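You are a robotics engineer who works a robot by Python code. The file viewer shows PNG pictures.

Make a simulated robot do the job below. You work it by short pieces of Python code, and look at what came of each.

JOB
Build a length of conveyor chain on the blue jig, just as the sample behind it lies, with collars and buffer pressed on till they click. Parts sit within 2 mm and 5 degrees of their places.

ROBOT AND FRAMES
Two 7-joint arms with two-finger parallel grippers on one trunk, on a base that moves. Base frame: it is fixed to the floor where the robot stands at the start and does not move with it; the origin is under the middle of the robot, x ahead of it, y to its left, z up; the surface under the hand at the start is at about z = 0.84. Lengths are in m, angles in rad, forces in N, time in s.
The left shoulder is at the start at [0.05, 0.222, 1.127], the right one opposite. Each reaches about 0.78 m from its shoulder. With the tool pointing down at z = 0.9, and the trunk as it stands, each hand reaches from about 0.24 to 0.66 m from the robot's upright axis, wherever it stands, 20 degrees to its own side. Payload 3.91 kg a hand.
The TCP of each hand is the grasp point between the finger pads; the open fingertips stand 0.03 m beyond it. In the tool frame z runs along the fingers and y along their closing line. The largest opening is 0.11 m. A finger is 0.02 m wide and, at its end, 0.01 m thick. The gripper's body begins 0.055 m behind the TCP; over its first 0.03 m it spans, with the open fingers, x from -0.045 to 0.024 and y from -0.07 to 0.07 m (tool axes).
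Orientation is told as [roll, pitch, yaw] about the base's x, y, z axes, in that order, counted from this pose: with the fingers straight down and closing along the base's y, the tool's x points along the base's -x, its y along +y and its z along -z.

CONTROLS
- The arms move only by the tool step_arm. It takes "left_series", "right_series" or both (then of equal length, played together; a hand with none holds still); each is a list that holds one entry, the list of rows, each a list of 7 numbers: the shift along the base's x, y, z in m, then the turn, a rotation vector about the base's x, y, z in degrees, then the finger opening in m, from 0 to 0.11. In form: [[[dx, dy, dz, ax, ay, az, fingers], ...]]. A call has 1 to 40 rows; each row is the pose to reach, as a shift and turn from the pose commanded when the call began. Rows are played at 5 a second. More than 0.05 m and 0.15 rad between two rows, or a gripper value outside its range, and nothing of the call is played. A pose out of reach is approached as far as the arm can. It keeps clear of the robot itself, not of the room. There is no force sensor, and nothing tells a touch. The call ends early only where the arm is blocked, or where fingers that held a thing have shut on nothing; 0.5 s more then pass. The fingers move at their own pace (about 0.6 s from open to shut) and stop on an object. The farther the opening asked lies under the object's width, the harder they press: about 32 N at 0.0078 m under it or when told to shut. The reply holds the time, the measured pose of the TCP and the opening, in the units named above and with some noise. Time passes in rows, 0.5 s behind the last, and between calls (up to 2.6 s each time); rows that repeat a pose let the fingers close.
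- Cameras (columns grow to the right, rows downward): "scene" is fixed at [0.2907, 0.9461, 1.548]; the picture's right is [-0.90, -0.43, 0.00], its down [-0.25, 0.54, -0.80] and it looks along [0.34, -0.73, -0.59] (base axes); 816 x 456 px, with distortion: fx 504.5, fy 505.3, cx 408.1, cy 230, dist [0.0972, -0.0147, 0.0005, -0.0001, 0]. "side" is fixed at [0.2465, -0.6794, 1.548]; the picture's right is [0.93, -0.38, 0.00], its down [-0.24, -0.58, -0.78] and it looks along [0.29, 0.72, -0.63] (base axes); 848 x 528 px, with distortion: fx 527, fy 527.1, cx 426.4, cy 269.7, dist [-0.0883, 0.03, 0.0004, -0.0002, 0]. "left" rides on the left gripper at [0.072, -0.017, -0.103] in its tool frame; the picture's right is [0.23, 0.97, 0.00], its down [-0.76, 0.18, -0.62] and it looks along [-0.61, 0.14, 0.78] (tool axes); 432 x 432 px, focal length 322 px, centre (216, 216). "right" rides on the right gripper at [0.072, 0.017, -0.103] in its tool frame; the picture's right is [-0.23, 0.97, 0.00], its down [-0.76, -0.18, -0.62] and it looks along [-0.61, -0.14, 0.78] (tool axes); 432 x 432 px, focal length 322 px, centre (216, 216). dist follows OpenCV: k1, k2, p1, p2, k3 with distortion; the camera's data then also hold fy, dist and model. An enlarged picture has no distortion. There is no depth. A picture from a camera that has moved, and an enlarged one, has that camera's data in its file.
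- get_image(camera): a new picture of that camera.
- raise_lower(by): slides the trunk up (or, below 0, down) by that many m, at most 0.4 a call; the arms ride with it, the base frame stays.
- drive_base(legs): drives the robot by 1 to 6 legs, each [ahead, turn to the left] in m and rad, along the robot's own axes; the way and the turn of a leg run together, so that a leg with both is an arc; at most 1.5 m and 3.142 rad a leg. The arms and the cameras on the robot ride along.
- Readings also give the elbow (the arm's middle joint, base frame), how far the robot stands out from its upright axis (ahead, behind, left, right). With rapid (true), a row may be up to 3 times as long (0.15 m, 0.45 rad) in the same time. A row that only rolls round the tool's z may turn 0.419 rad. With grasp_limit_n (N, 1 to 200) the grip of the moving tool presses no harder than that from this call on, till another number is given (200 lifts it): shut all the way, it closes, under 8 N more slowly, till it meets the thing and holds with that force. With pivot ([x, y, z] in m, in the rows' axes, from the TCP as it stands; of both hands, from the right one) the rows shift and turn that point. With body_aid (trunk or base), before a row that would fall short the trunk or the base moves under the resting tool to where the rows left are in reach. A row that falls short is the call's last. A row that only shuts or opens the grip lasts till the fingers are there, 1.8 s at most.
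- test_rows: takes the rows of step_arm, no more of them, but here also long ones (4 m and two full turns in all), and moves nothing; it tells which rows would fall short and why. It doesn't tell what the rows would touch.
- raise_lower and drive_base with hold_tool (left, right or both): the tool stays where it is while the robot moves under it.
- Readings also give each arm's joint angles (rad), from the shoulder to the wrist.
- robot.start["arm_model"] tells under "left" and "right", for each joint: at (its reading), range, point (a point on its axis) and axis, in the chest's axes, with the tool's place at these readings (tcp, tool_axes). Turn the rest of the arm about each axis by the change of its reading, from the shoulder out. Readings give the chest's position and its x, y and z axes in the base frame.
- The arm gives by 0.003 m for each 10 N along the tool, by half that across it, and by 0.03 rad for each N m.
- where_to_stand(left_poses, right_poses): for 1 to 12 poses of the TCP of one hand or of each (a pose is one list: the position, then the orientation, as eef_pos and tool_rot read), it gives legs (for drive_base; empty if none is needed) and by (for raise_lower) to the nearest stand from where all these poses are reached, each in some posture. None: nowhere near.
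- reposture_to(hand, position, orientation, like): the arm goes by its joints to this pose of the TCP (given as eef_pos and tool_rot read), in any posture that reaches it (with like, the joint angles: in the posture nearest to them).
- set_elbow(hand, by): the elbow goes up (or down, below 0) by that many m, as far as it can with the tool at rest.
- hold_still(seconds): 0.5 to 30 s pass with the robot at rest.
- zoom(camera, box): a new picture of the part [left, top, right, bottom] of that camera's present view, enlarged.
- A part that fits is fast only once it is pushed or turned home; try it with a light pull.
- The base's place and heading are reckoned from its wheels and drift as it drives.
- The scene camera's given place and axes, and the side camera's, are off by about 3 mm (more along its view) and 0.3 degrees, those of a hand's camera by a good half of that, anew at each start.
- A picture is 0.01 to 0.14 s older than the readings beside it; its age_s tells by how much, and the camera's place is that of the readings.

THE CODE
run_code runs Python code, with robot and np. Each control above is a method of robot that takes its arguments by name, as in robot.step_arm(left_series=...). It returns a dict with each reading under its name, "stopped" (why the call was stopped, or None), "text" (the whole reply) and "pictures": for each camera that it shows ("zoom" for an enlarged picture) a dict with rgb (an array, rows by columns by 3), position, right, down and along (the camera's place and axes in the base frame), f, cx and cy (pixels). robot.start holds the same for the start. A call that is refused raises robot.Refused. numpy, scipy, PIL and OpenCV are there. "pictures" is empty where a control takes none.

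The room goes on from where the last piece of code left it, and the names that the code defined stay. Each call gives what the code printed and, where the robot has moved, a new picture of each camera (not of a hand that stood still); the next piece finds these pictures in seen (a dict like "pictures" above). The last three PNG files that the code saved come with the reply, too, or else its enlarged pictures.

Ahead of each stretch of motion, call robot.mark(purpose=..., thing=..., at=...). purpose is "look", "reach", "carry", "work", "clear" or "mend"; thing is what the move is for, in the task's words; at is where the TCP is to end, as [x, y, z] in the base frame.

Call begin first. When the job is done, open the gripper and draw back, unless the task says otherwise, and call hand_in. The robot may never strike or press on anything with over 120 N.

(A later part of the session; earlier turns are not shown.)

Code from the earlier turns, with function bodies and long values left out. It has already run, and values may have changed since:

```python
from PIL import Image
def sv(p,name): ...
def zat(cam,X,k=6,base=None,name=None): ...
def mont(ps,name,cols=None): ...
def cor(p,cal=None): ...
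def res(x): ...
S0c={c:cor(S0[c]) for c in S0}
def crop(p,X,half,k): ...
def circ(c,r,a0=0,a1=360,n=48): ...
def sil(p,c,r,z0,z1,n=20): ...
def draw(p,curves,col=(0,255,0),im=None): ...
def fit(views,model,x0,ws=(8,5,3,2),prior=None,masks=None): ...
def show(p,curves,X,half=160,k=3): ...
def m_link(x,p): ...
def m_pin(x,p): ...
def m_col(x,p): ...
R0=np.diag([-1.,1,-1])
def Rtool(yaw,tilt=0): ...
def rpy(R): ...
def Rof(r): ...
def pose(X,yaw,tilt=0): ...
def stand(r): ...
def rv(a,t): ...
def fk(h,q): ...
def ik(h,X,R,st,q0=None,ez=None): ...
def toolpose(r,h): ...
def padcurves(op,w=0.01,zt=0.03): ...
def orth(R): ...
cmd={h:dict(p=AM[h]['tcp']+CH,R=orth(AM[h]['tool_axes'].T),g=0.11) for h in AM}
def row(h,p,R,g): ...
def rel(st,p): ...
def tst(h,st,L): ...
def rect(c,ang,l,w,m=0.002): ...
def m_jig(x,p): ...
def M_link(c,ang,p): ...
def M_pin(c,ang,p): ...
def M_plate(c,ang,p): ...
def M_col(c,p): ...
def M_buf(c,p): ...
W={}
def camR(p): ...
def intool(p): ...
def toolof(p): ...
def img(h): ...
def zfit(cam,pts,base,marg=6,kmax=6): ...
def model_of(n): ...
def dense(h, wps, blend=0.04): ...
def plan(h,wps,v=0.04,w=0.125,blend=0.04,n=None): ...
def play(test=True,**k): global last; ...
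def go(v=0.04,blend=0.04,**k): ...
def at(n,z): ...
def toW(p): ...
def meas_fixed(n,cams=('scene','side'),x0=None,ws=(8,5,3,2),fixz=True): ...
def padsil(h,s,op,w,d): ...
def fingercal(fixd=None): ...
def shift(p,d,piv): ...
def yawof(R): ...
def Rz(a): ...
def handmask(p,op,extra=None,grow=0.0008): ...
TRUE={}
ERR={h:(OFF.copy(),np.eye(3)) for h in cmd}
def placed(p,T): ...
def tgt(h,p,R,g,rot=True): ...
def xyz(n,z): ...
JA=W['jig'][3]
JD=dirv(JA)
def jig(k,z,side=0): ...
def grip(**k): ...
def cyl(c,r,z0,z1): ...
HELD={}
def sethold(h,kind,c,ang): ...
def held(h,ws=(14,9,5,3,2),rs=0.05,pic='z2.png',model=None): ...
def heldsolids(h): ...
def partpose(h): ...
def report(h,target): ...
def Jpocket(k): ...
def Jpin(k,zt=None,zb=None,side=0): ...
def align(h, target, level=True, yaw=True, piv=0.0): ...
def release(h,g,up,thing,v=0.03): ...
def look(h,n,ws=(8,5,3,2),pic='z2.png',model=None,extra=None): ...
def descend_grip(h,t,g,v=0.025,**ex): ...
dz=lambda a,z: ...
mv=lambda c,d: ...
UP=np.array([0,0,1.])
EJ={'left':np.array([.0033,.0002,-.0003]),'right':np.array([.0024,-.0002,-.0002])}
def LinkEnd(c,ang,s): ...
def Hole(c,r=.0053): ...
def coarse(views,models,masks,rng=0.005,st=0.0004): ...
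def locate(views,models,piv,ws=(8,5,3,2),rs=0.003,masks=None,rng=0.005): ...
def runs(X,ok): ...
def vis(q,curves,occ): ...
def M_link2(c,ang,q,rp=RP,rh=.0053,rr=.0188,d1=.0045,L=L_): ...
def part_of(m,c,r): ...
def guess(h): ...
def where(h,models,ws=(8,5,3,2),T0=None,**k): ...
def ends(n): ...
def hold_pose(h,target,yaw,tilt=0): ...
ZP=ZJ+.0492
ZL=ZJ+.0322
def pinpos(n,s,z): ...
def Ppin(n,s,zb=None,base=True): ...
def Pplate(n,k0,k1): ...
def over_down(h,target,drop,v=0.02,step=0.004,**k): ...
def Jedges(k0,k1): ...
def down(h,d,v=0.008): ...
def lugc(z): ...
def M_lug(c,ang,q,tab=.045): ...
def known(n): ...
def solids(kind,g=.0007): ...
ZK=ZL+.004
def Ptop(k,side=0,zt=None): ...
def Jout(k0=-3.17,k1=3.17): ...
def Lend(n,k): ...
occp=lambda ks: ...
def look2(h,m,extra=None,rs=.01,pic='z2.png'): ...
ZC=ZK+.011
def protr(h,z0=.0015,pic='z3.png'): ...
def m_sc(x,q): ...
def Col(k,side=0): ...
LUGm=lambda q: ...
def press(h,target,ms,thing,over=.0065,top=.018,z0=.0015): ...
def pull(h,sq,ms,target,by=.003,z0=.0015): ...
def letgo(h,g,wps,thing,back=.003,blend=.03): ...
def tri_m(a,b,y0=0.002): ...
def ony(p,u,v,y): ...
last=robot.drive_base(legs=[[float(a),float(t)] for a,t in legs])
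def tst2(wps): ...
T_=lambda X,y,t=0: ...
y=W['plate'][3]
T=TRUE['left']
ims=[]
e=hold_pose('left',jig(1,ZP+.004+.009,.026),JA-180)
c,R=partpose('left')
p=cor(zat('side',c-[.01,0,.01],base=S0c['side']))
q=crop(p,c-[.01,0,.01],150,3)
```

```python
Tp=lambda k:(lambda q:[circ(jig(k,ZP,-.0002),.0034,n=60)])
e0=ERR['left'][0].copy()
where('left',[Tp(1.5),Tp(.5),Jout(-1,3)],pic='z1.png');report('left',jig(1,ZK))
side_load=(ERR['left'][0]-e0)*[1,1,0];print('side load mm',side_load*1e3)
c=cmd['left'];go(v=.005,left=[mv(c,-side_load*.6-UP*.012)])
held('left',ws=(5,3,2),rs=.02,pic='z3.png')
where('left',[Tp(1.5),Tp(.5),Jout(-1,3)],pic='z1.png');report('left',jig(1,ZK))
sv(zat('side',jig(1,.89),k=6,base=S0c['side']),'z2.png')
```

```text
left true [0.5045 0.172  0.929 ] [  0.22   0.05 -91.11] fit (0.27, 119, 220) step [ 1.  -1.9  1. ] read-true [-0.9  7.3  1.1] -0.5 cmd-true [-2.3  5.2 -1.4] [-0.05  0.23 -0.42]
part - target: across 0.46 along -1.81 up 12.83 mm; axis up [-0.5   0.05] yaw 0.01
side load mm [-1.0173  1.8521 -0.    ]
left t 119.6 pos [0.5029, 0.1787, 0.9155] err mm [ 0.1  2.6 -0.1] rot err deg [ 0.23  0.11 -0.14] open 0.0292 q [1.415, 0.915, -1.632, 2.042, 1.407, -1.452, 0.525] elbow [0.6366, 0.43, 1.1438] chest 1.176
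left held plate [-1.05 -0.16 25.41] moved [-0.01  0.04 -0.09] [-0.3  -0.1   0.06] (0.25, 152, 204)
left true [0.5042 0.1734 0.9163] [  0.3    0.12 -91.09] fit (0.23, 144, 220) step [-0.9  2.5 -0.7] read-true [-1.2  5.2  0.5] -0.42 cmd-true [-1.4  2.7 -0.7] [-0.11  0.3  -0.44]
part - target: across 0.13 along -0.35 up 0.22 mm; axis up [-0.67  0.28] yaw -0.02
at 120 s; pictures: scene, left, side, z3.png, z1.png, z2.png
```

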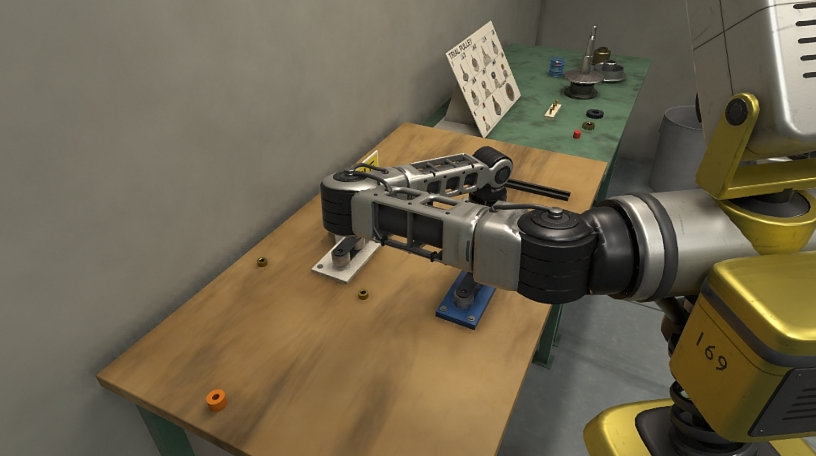

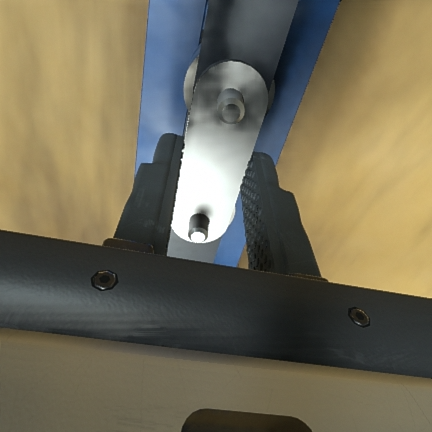

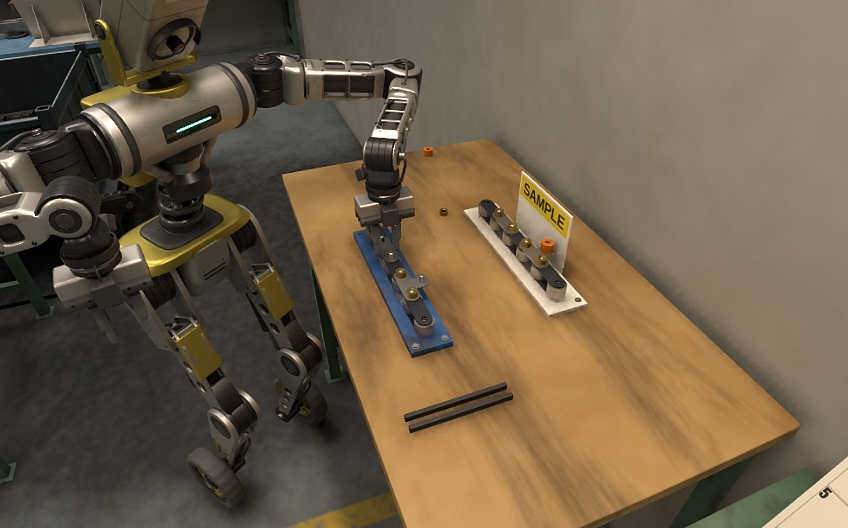

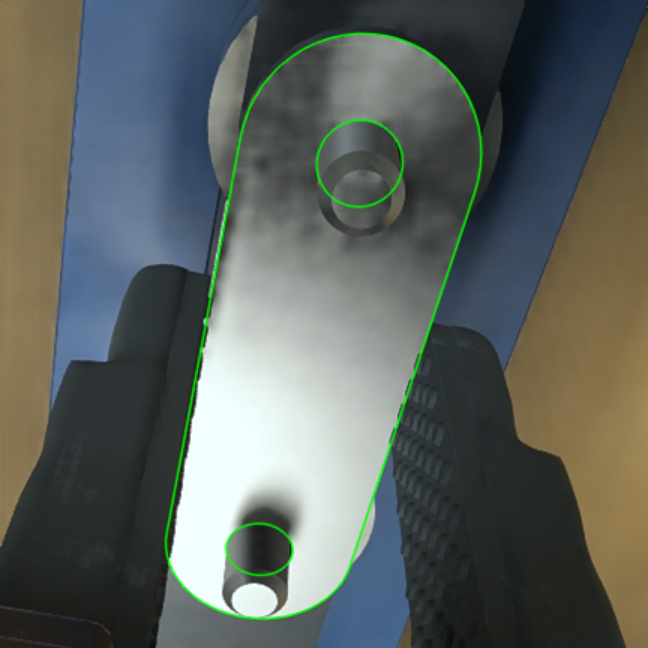

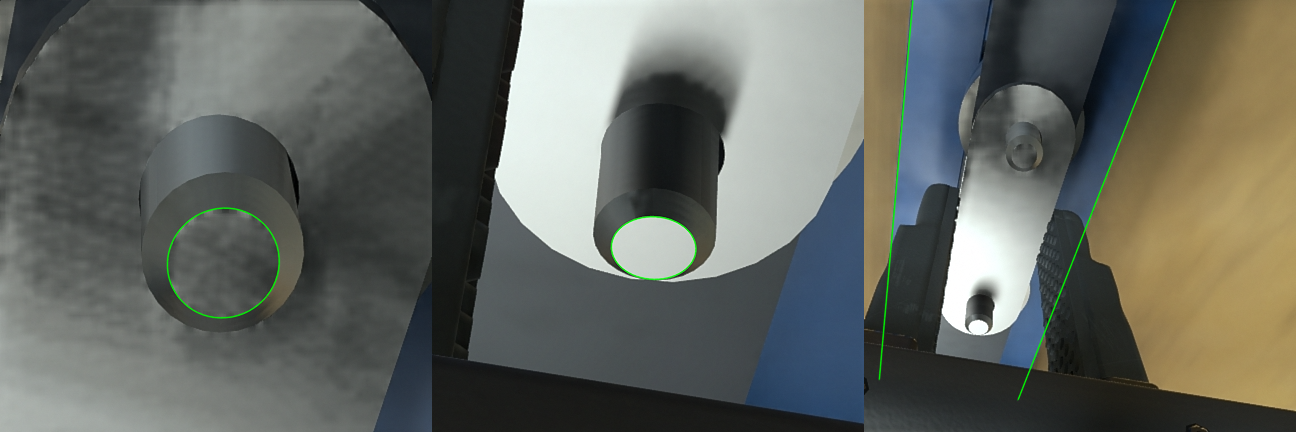

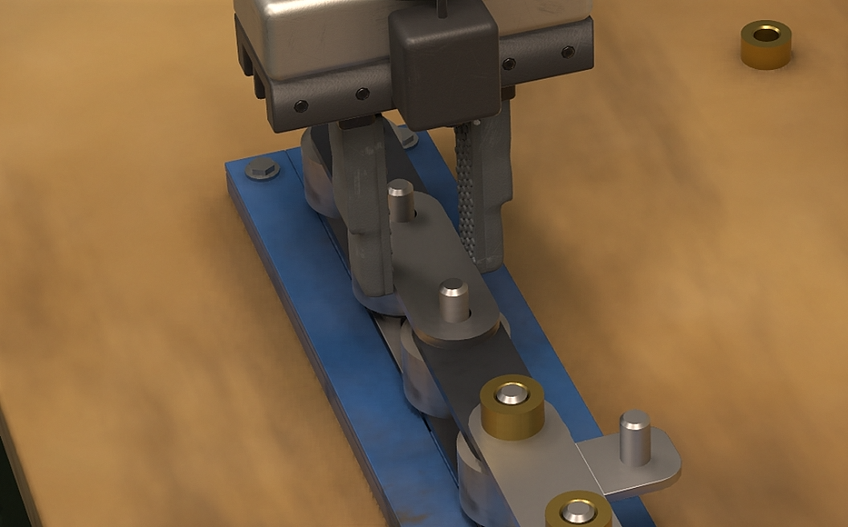

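```python
release('left',.044,.035,'plain top plate')
W['plate']=np.r_[jig(1,ZK),JA]
ERR['left']=(np.array([0,.004,-.0005]),Rz(-.2))
robot.mark(purpose='reach',thing='collar',at=tgt('left',xyz('colA',.874),R0,0)[0].tolist())
go(left=[tgt('left',xyz('colA',.945)-[.01,.008,0],Rtool(-53),.044),tgt('left',xyz('colA',.895),Rtool(-50),.044)])
where('left',[known('colA')],pic='z1.png',rs=.001);
```

```text
left t 120.9 pos [0.5049, 0.1771, 0.9505] err mm [ 2.1  1.  -0.1] rot err deg [ 0.23  0.11 -0.14] open 0.044 q [1.499, 0.923, -1.611, 2.063, 1.491, -1.506, 0.529] elbow [0.6402, 0.4295, 1.1617] chest 1.1758
left t 123.5 pos [0.7023, 0.3233, 0.8943] err mm [ 3.4  0.1 -0.2] rot err deg [-0.22  0.26 -0.16] open 0.044 q [1.316, 1.461, -1.597, 1.794, 1.482, -1.302, 0.452] elbow [0.6144, 0.5899, 1.1626] chest 1.1759
left true [0.7007 0.319  0.8952] [ -0.01   0.01 -50.  ] fit (0.26, 139, 142) step [ 1.8 -0.3  0.2] read-true [-0.6  4.2  0. ] -0.34 cmd-true [-1.8  4.3 -0.7] [-0.   -0.01 -0.2 ]
at 123 s; pictures: scene, left, side, z1.png
```

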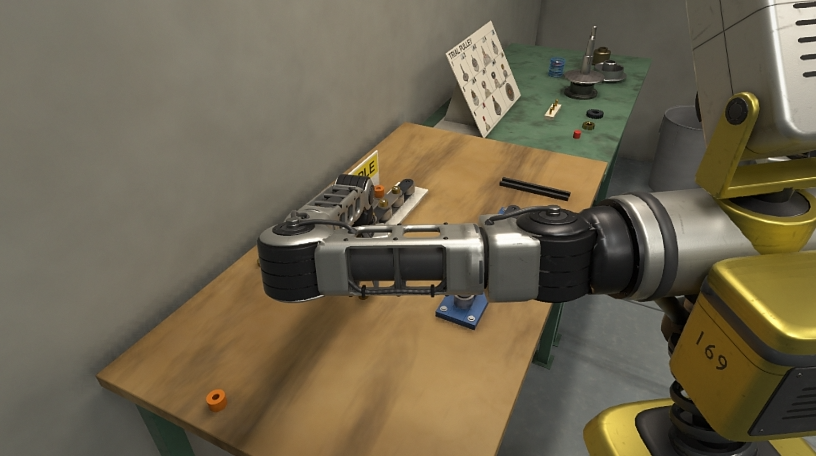

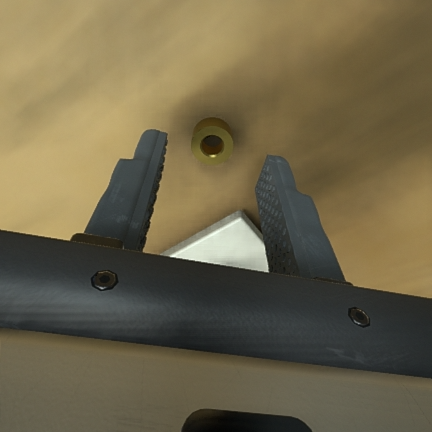

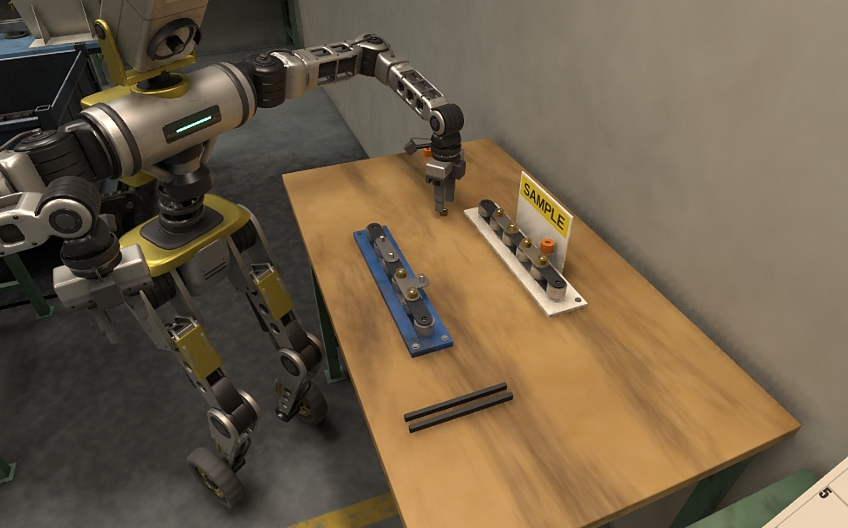

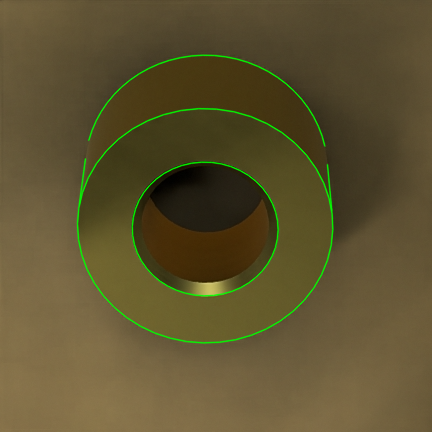

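```python
descend_grip('left',tgt('left',xyz('colA',.8737),Rtool(-50),.044),0.,v=.015)
TRUE['left']=guess('left');sethold('left','col',W['colA'],90);held('left',ws=(8,5,3,2),rs=.002,pic=None)
assert .018<last['left_opening']<.023
ERR['left']=(np.array([-.002,.0044,-.0008]),Rz(-.3))
robot.mark(purpose='carry',thing='collar',at=hold_pose('left',jig(1.5,ZC),-35)[0].tolist())
c=cmd['left'];e=hold_pose('left',jig(1.5,ZP+.011+.007),-35)
go(left=[(c['p']+[-.012,-.008,.085],Rz(2)@c['R'],0.),dz(e,.016),e],blend=.035)
held('left',ws=(5,3,2),rs=.002,pic='z3.png')
PLm=lambda q:vis(q,known('plate')(q),occp([.5,1.5]))
msL=[Ptop(.5,-.0002),PLm,lambda q:part_of(known('lL'),jig(2.5,ZL),.025)(q)]
where('left',msL,extra=heldsolids('left'));report('left',jig(1.5,ZC))
c,R=partpose('left');p=cor(zat('side',c,base=S0c['side']));q=crop(p,c-UP*.01-JD*.02,110,4);Image.fromarray(draw(q,M_col(c,q)+[circ(jig(k,ZP),.0034) for k in(.5,1.5)])).save('z2.png')
```

```text
left t 124.9 pos [0.6979, 0.3245, 0.8721] err mm [ 0.8  1.  -0.9] rot err deg [-0.22  0.26 -0.16] open 0.019 q [1.271, 1.442, -1.62, 1.782, 1.461, -1.237, 0.463] elbow [0.6166, 0.586, 1.1567] chest 1.1759
left held col [-0.4  -0.08 20.9 ] moved [-0.19  0.35 -0.81] [0.06 0.03 0.  ] (0.29, 99, 142)
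left t 127.3 pos [0.5029, 0.2101, 0.9416] err mm [ 0.5  1.3 -0.1] rot err deg [-0.09  0.07 -0.34] open 0.019 q [1.464, 1.026, -1.613, 2.178, 1.449, -1.492, 1.522] elbow [0.6403, 0.4596, 1.1558] chest 1.1753
left held col [-0.57 -0.05 21.18] moved [-0.13  0.11  0.29] [0.04 0.01 0.  ] (0.37, 95, 142)
left true [0.5043 0.205  0.9419] [ -0.2   -0.09 -35.41] fit (0.25, 288, 350) step [-0.   0.5 -0.6] read-true [-0.6  4.6 -0.1] -0.07 cmd-true [-2.   3.9 -0.2] [ 0.21 -0.04  0.11]
part - target: across 0.10 along 0.39 up 19.13 mm; axis up [-0.04  0.29] yaw 15.7
at 127 s; pictures: scene, left, side, z3.png, z1.png, z2.png
```

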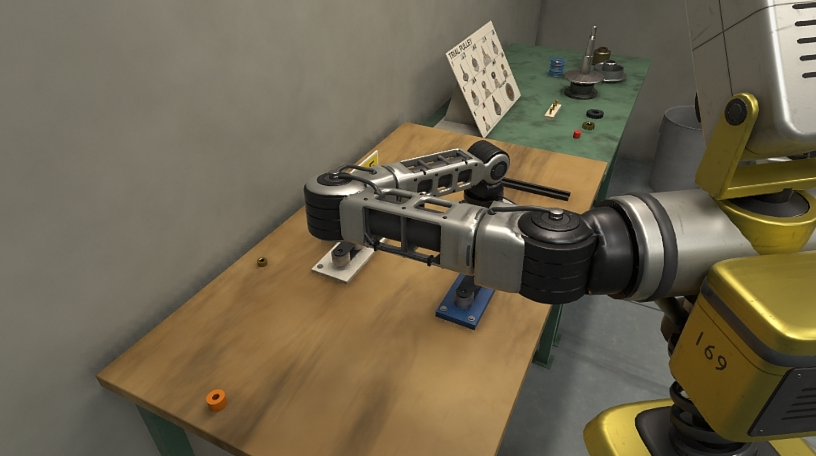

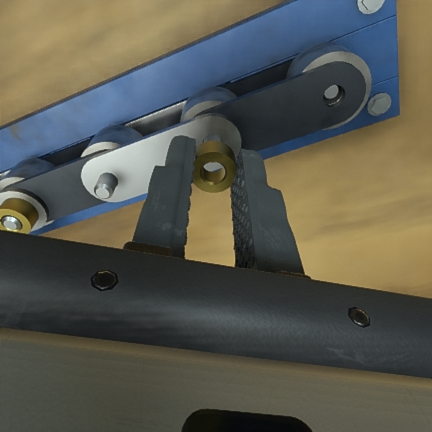

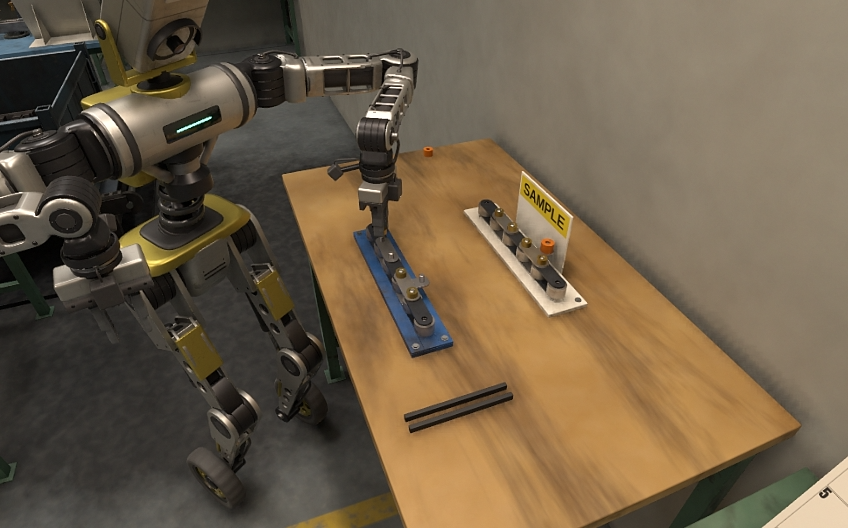

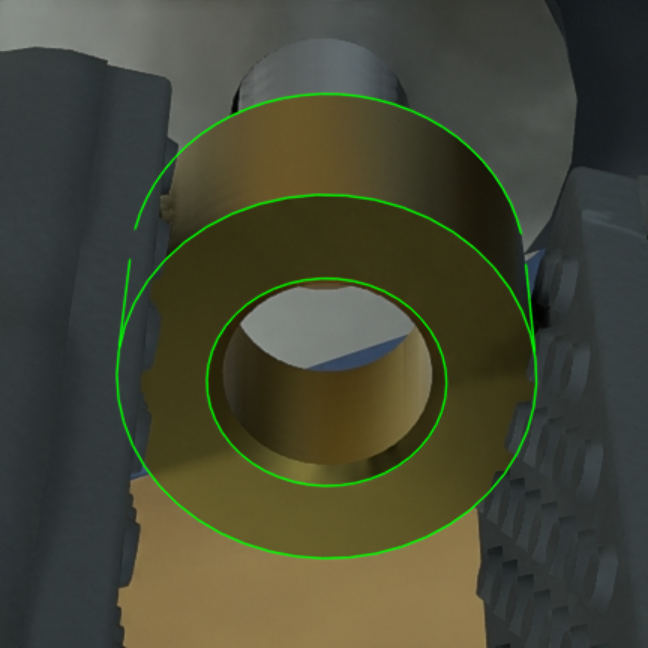

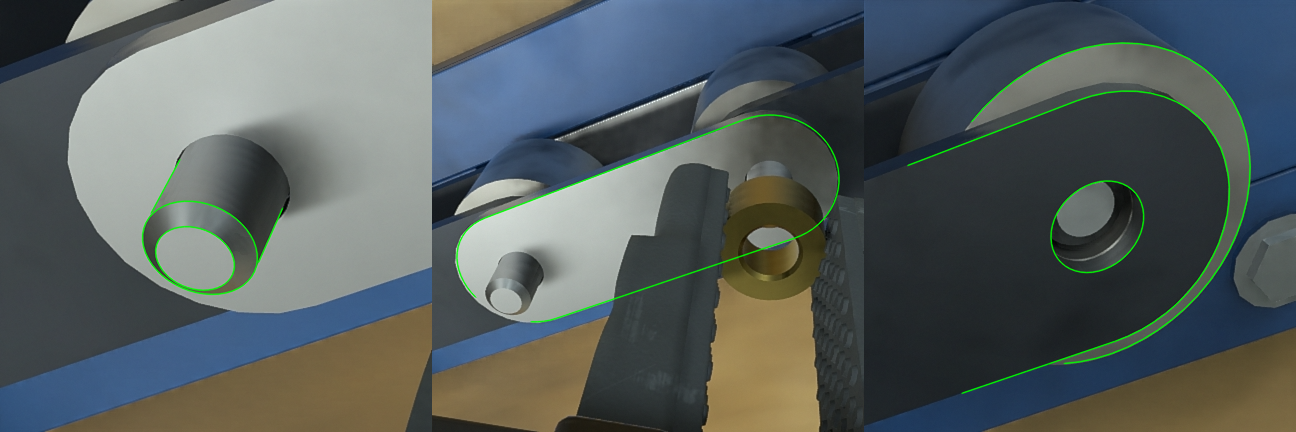

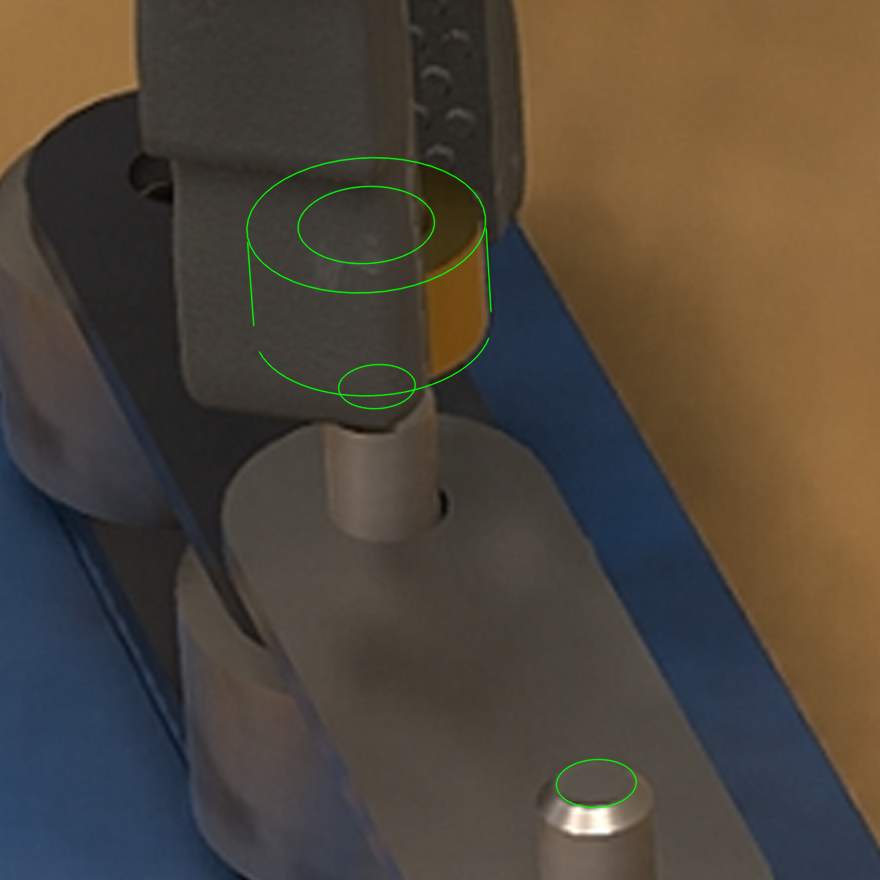

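```python
EJ['left']=ERR['left'][0].copy()
sq=press('left',jig(1.5,ZC+.0003),msL,'collar',top=.017)
if abs(partpose('left')[0][2]-ZC)<.001: pull('left',sq,msL,jig(1.5,ZC+.0003))
```

```text
left t 128.9 pos [0.5032, 0.2093, 0.9225] err mm [0.9 0.8 6.1] rot err deg [-0.03 -0.05 -0.4 ] open 0.019 q [1.419, 1.019, -1.634, 2.159, 1.398, -1.454, 1.513] elbow [0.6409, 0.4623, 1.1488] chest 1.176
left held col [-0.5  -0.06 21.1 ] moved [ 0.05 -0.04 -0.08] [ 0.01  0.01 -0.  ] (0.43, 93, 142)
left true [0.5047 0.2045 0.9226] [ -0.23  -0.13 -35.57] fit (0.25, 283, 349) step [ 0.4 -0.1 -0.4] read-true [-1.8  6.5  1. ] -0.03 cmd-true [-2.4  3.9 -6.2] [ 0.27 -0.03  0.27]
part - target: across 0.38 along -0.07 up -0.45 mm; axis up [-0.07  0.35] yaw 15.54
pin top over the part top, mm [-0.   -0.    1.72] (0.05, 63)
pressed by mm 6.0
left t 129.5 pos [0.5031, 0.2092, 0.9226] err mm [ 0.8  0.7 -2.8] rot err deg [-0.08 -0.01 -0.34] open 0.019 q [1.421, 1.019, -1.63, 2.164, 1.4, -1.459, 1.518] elbow [0.6409, 0.4623, 1.1488] chest 1.1764
left held col [-0.52 -0.06 21.09] moved [-0.01  0.01 -0.02] [-0.07 -0.07 -0.  ] (0.49, 96, 142)
left true [0.5047 0.2045 0.9226] [ -0.24  -0.16 -35.57] fit (0.25, 284, 349) step [ 0.  0. -0.] read-true [-1.1  5.6  1.2] -0.06 cmd-true [-2.4  3.9  2.8] [ 0.29 -0.01  0.27]
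part - target: across 0.41 along -0.07 up -0.46 mm; axis up [-0.    0.32] yaw 15.53
pin top over the part top, mm [0.   0.   1.68] (0.02, 63)
at 130 s; pictures: scene, left, side, z1.png, z2.png, z3.png
```

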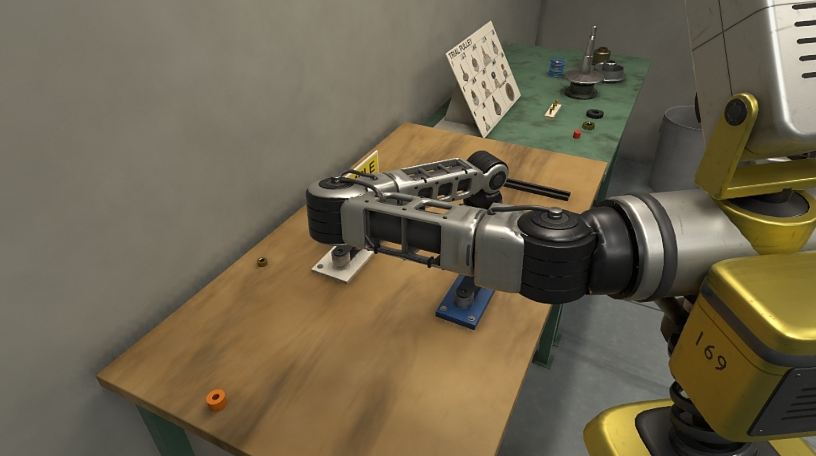

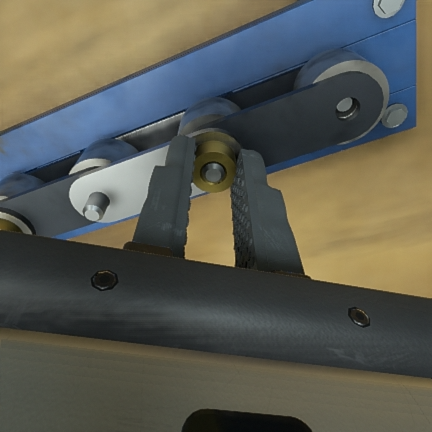

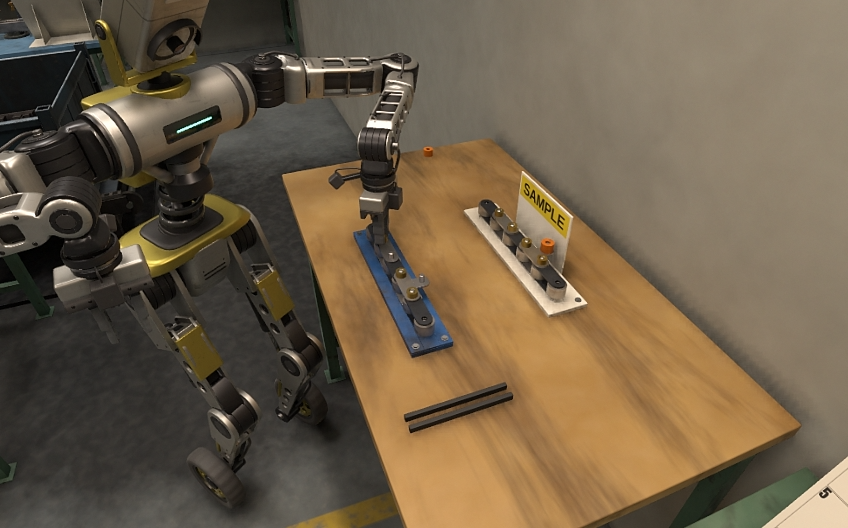

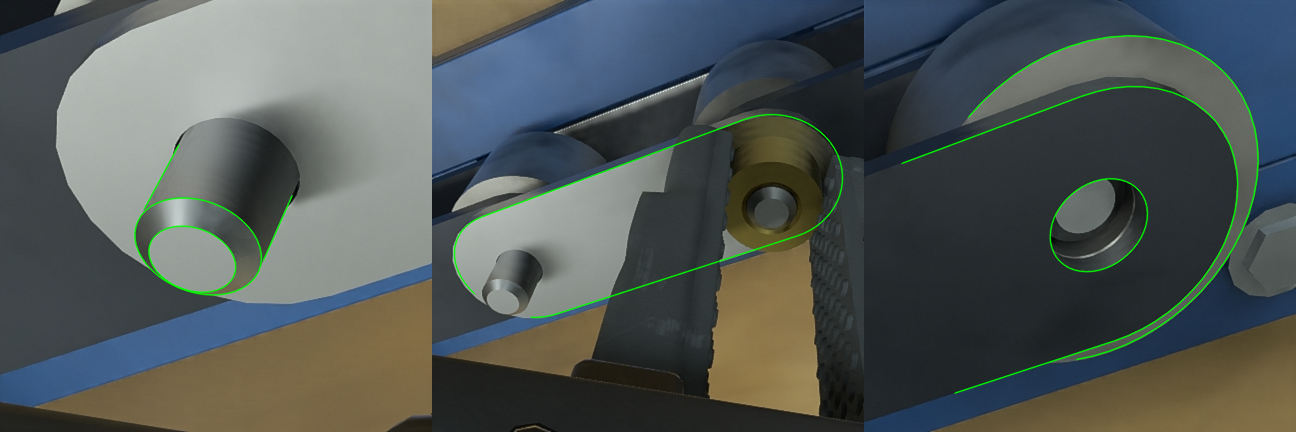

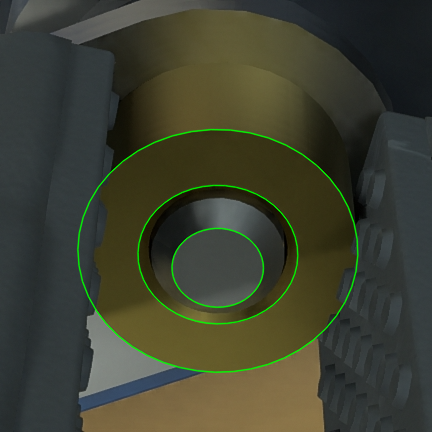

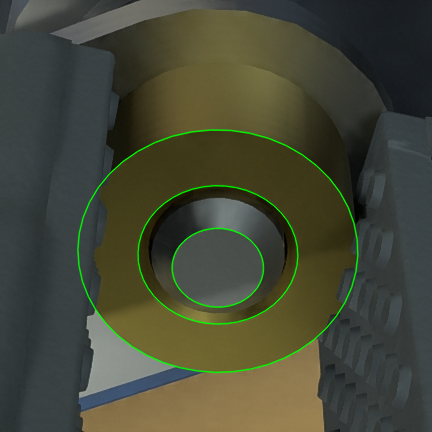

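```python
c=cmd['left'];letgo('left',.036,[(c['p']+UP*.03,c['R'],.036)],'collar')
RF=Rtool(-13,17);gF=xyz('colF',.8443)-RF@[.003,0,.03]
ERR['left']=(np.array([.002,.003,.0003]),Rz(-.3))
robot.mark(purpose='reach',thing='far collar',at=tgt('left',gF,R0,0)[0].tolist())
go(left=[tgt('left',[.73,.34,.97],Rtool(-22,10),.044),tgt('left',gF+[-.025,.012,.075],Rtool(-13,16.5),.044),tgt('left',gF+UP*.022,RF,.044)],blend=.06)
where('left',[known('colF')],pic='z1.png',rs=.001)
T=TRUE['left'];p=cor(zat('scene',xyz('colF',.86),base=S0c['scene']));q=crop(p,xyz('colF',.865),110,4);Image.fromarray(draw(q,[c@T[1].T+T[0] for c in padcurves(last['left_opening']+.0017,.0098)])).save('z2.png')
```

```text
left t 131.0 pos [0.5046, 0.21, 0.9556] err mm [2.3 1.5 0.2] rot err deg [-0.14  0.1   0.23] open 0.0362 q [1.478, 1.031, -1.574, 2.18, 1.484, -1.529, 1.52] elbow [0.6411, 0.4617, 1.1617] chest 1.1768
left t 134.5 pos [0.9437, 0.3283, 0.8956] err mm [ 2.1 -0.6 -0.6] rot err deg [-0.    0.22 -0.24] open 0.0451 q [1.332, 1.049, -1.567, 0.627, 1.569, -1.077, 0.349] elbow [0.6384, 0.4718, 1.1376] chest 1.1755
left true [0.9418 0.3251 0.8958] [ -0.01 -16.96 -13.  ] fit (0.44, 140, 142) step [ 2.1 -0.8 -0.1] read-true [ 1.1  2.5 -0.3] -0.52 cmd-true [-0.1  3.8  0.4] [-0.   -0.04 -0.3 ]
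at 134 s; pictures: scene, left, side, z1.png, z2.png
```

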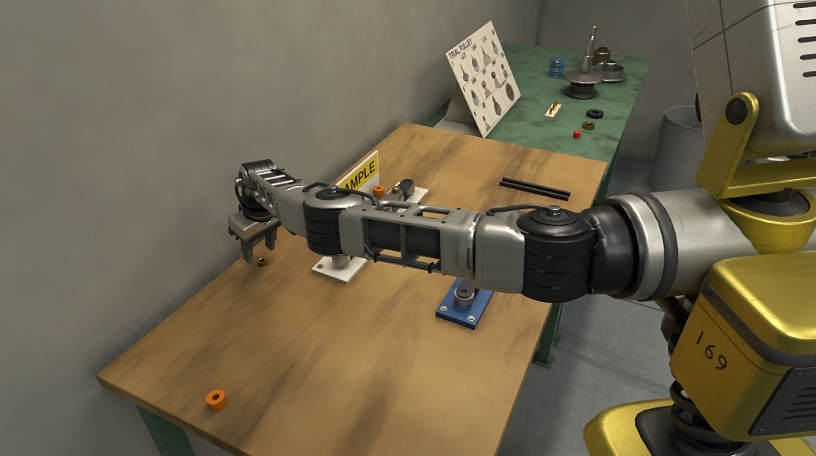

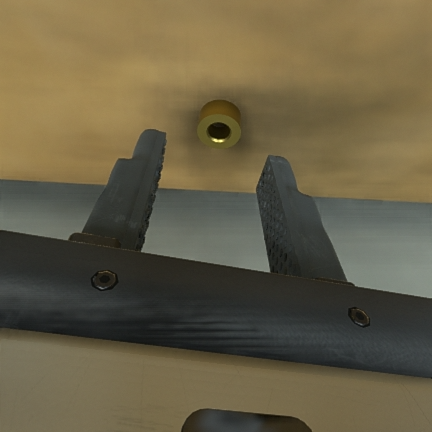

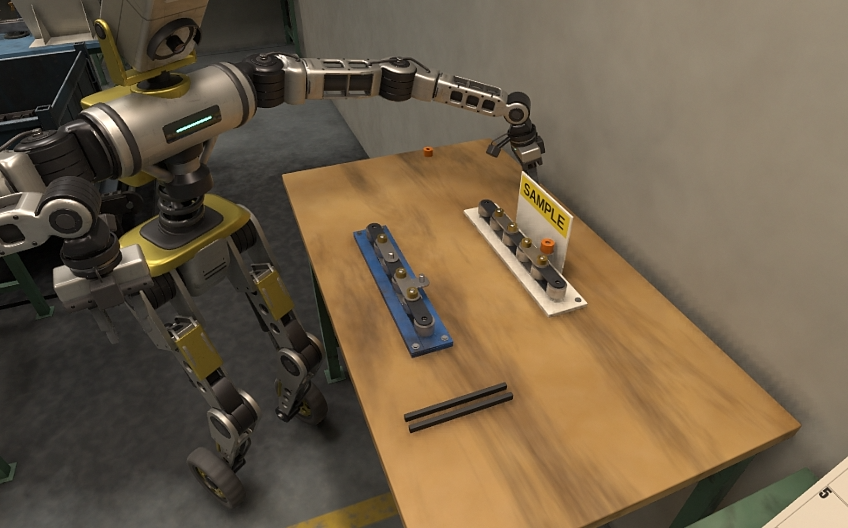

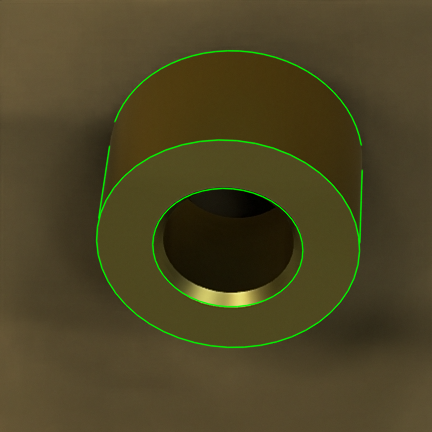

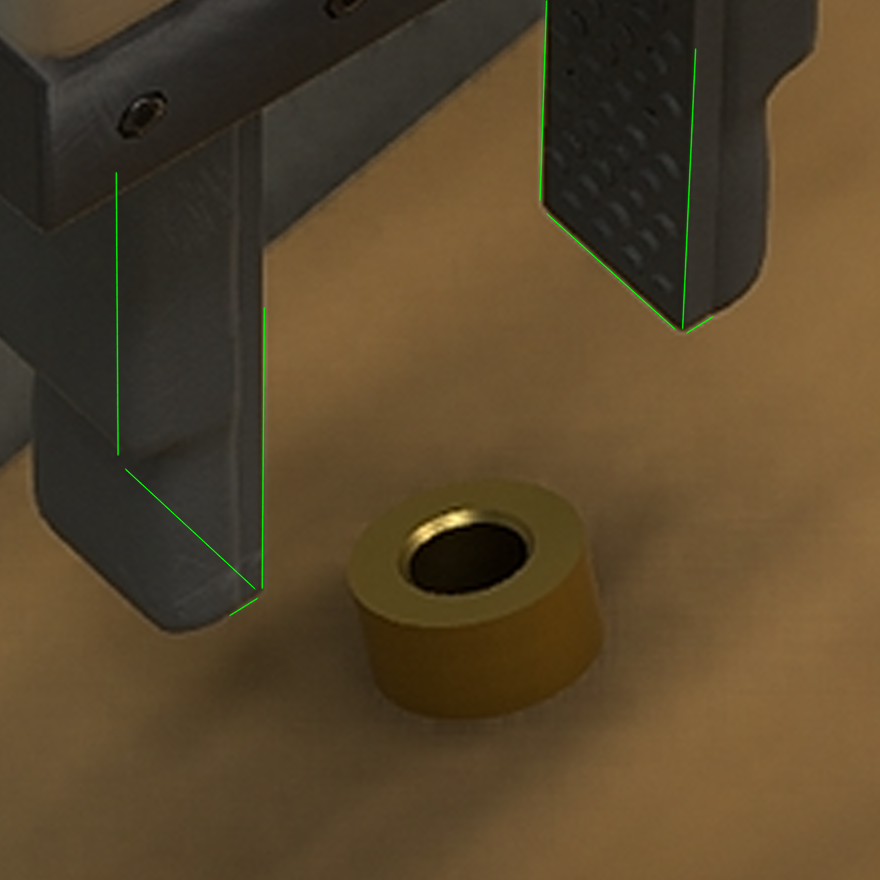

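```python
descend_grip('left',tgt('left',gF+UP*.0003,RF,.044),0.,v=.015)
TRUE['left']=guess('left');sethold('left','col',W['colF'],90);held('left',ws=(8,5,3,2),rs=.002,pic=None)
assert .018<last['left_opening']<.023
ERR['left']=(np.array([-.002,.004,-.0005]),Rz(-.3))
robot.mark(purpose='carry',thing='far collar',at=hold_pose('left',jig(.5,ZC),-40,17)[0].tolist())
c=cmd['left'];e=hold_pose('left',jig(.5,ZP+.011+.007),-40,17)
go(left=[(c['p']+[-.015,.01,.09],c['R'],0.),(np.array([.735,.335,.968]),Rtool(-20,17),0.),dz(e,.018),e],blend=.05)
held('left',ws=(5,3,2),rs=.004,pic='z3.png')
PLm=lambda q:vis(q,known('plate')(q),occp([.5])+[cyl(jig(1.5,0),.0112,ZK,ZC)])
msL=[Col(1.5,0),PLm,Col(-.5,0)]
where('left',msL,extra=heldsolids('left'));report('left',jig(.5,ZC))
c,R=partpose('left');p=cor(zat('side',c,base=S0c['side']));q=crop(p,c-UP*.01-JD*.02,110,4);Image.fromarray(draw(q,M_col(c,q)+[circ(jig(k,ZP),.0034) for k in(.5,-.5)])).save('z2.png')
```

```text
left t 135.9 pos [0.9393, 0.329, 0.8733] err mm [-0.2 -0.8 -1.3] rot err deg [-0.    0.22 -0.24] open 0.0194 q [1.276, 1.038, -1.557, 0.621, 1.58, -1.031, 0.356] elbow [0.6387, 0.4715, 1.1268] chest 1.1754
left held col [ 0.61 -0.08 23.02] moved [-0.21  0.13  0.03] [0.01 0.12 0.  ] (0.29, 101, 142)
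left t 139.7 pos [0.4993, 0.1503, 0.9427] err mm [ 2.5  0.9 -0.6] rot err deg [-0.3   0.16  0.15] open 0.0192 q [1.454, 0.855, -1.634, 2.173, 1.126, -1.501, 1.632] elbow [0.6364, 0.4091, 1.1496] chest 1.1751
left held col [ 0.61 -0.03 23.12] moved [-0.04 -0.04  0.09] [0.04 0.08 0.  ] (0.26, 99, 142)
left true [0.5003 0.1458 0.944 ] [ -0.38 -16.8  -39.65] fit (0.27, 343, 372) step [1.5 0.5 0.1] read-true [-0.3  4.4 -2.2] -0.31 cmd-true [-3.5  3.5 -0.6] [ 0.15 -0.38 -0.54]
part - target: across 1.45 along 0.46 up 20.03 mm; axis up [0.2  0.31] yaw -25.65
at 140 s; pictures: scene, left, side, z3.png, z1.png, z2.png
```

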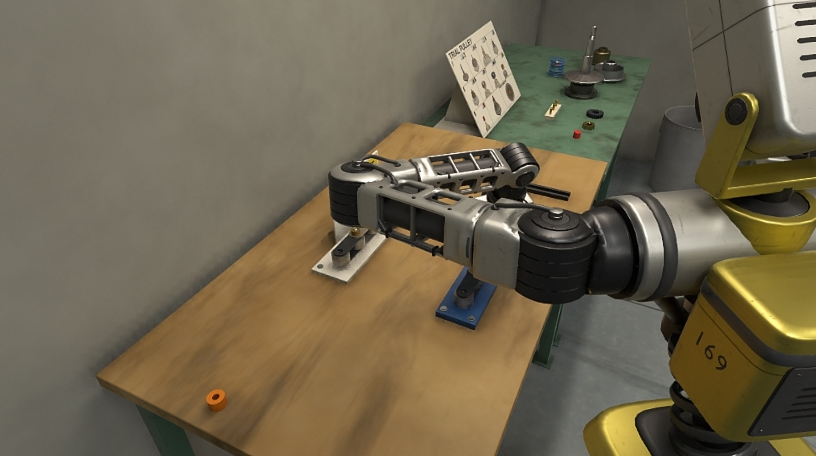

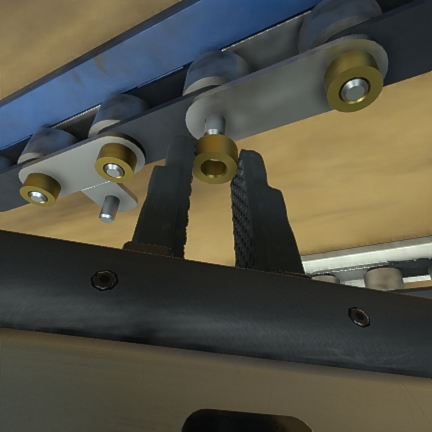

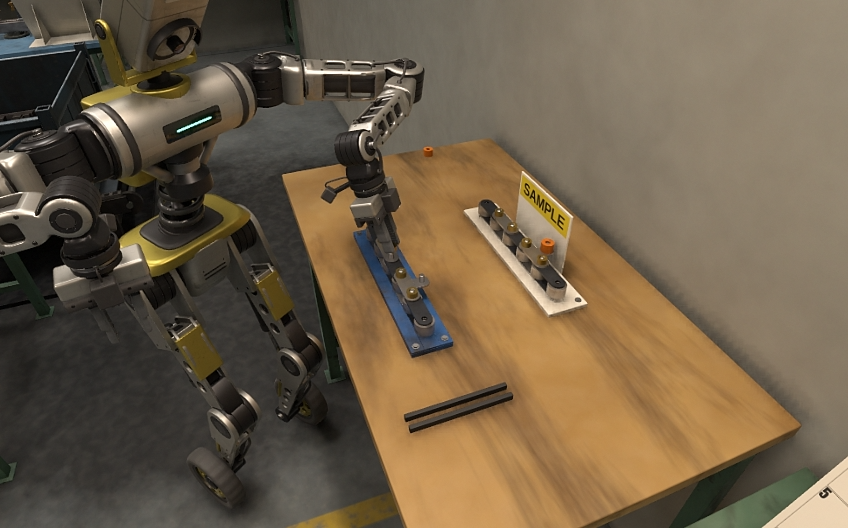

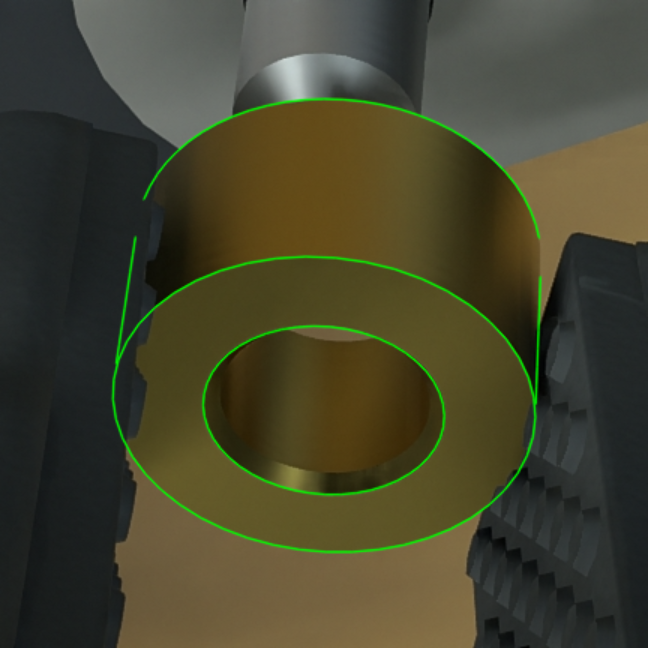

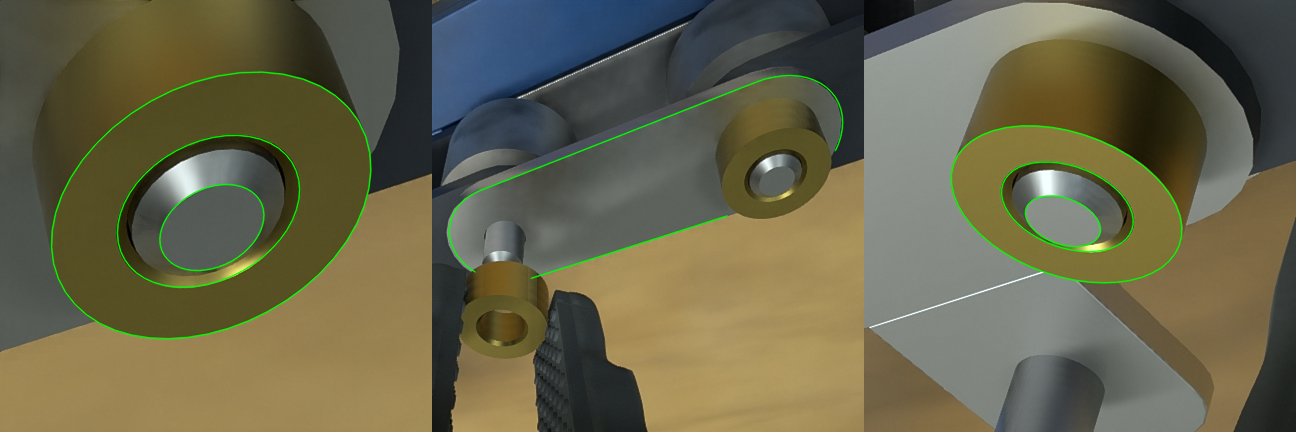

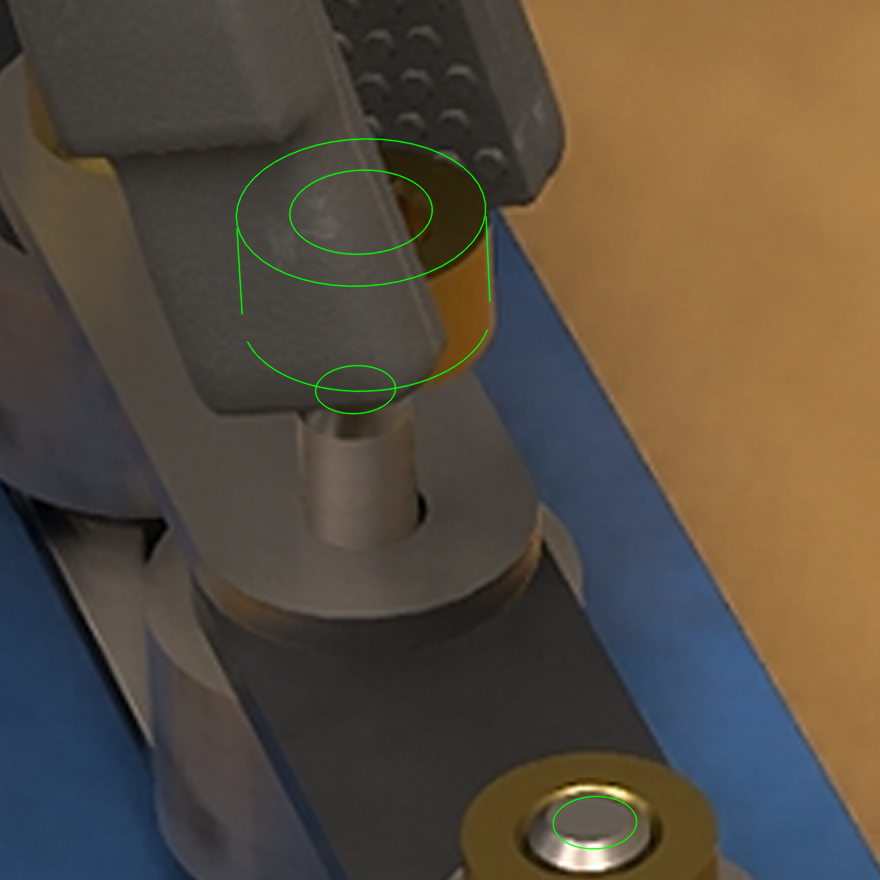

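```python
sq=press('left',jig(.5,ZC+.0003)+[-.0004,.0002,0],msL,'far collar',top=.018)
if abs(partpose('left')[0][2]-ZC)<.0013: pull('left',sq,msL,jig(.5,ZC+.0003))
```

```text
left t 141.6 pos [0.4973, 0.1509, 0.9231] err mm [2.4 1.7 6. ] rot err deg [-0.47 -0.3   0.03] open 0.0192 q [1.408, 0.841, -1.656, 2.159, 1.061, -1.478, 1.648] elbow [0.6341, 0.4081, 1.1401] chest 1.1751
left held col [ 0.55 -0.02 23.09] moved [-0.05 -0.01 -0.04] [-0.06 -0.49 -0.  ] (0.27, 99, 142)
left true [0.498  0.1454 0.9247] [ -0.37 -16.97 -39.67] fit (0.48, 340, 372) step [-0.4 -0.2  0.5] read-true [-1.6  4.3 -2. ] -0.48 cmd-true [-3.1  3.7 -7.6] [ 0.25 -0.25 -0.52]
part - target: across -0.34 along -0.25 up 0.55 mm; axis up [0.47 0.15] yaw -25.68
pin top over the part top, mm [-0.   -0.01  1.71] (0.1, 62)
pressed by mm 7.0
left t 142.2 pos [0.4974, 0.1507, 0.923] err mm [ 2.5  1.5 -4.1] rot err deg [-0.06  0.18  0.03] open 0.0191 q [1.41, 0.843, -1.651, 2.159, 1.073, -1.482, 1.644] elbow [0.6341, 0.4081, 1.1401] chest 1.1752
left held col [ 0.53 -0.06 22.62] moved [ 0.12  0.02 -0.46] [0.03 0.31 0.  ] (0.25, 101, 142)
left true [0.4983 0.1453 0.9243] [ -0.3  -16.73 -39.82] fit (0.38, 337, 372) step [ 0.2 -0.1 -0.4] read-true [-1.5  5.3 -1.5] -0.3 cmd-true [-3.3  3.8  2.8] [ 0.05 -0.39 -0.39]
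part - target: across -0.69 along -0.04 up 0.59 mm; axis up [0.35 0.11] yaw -25.81
pin top over the part top, mm [0.   0.01 1.68] (0.06, 63)
at 142 s; pictures: scene, left, side, z1.png, z2.png, z3.png
```

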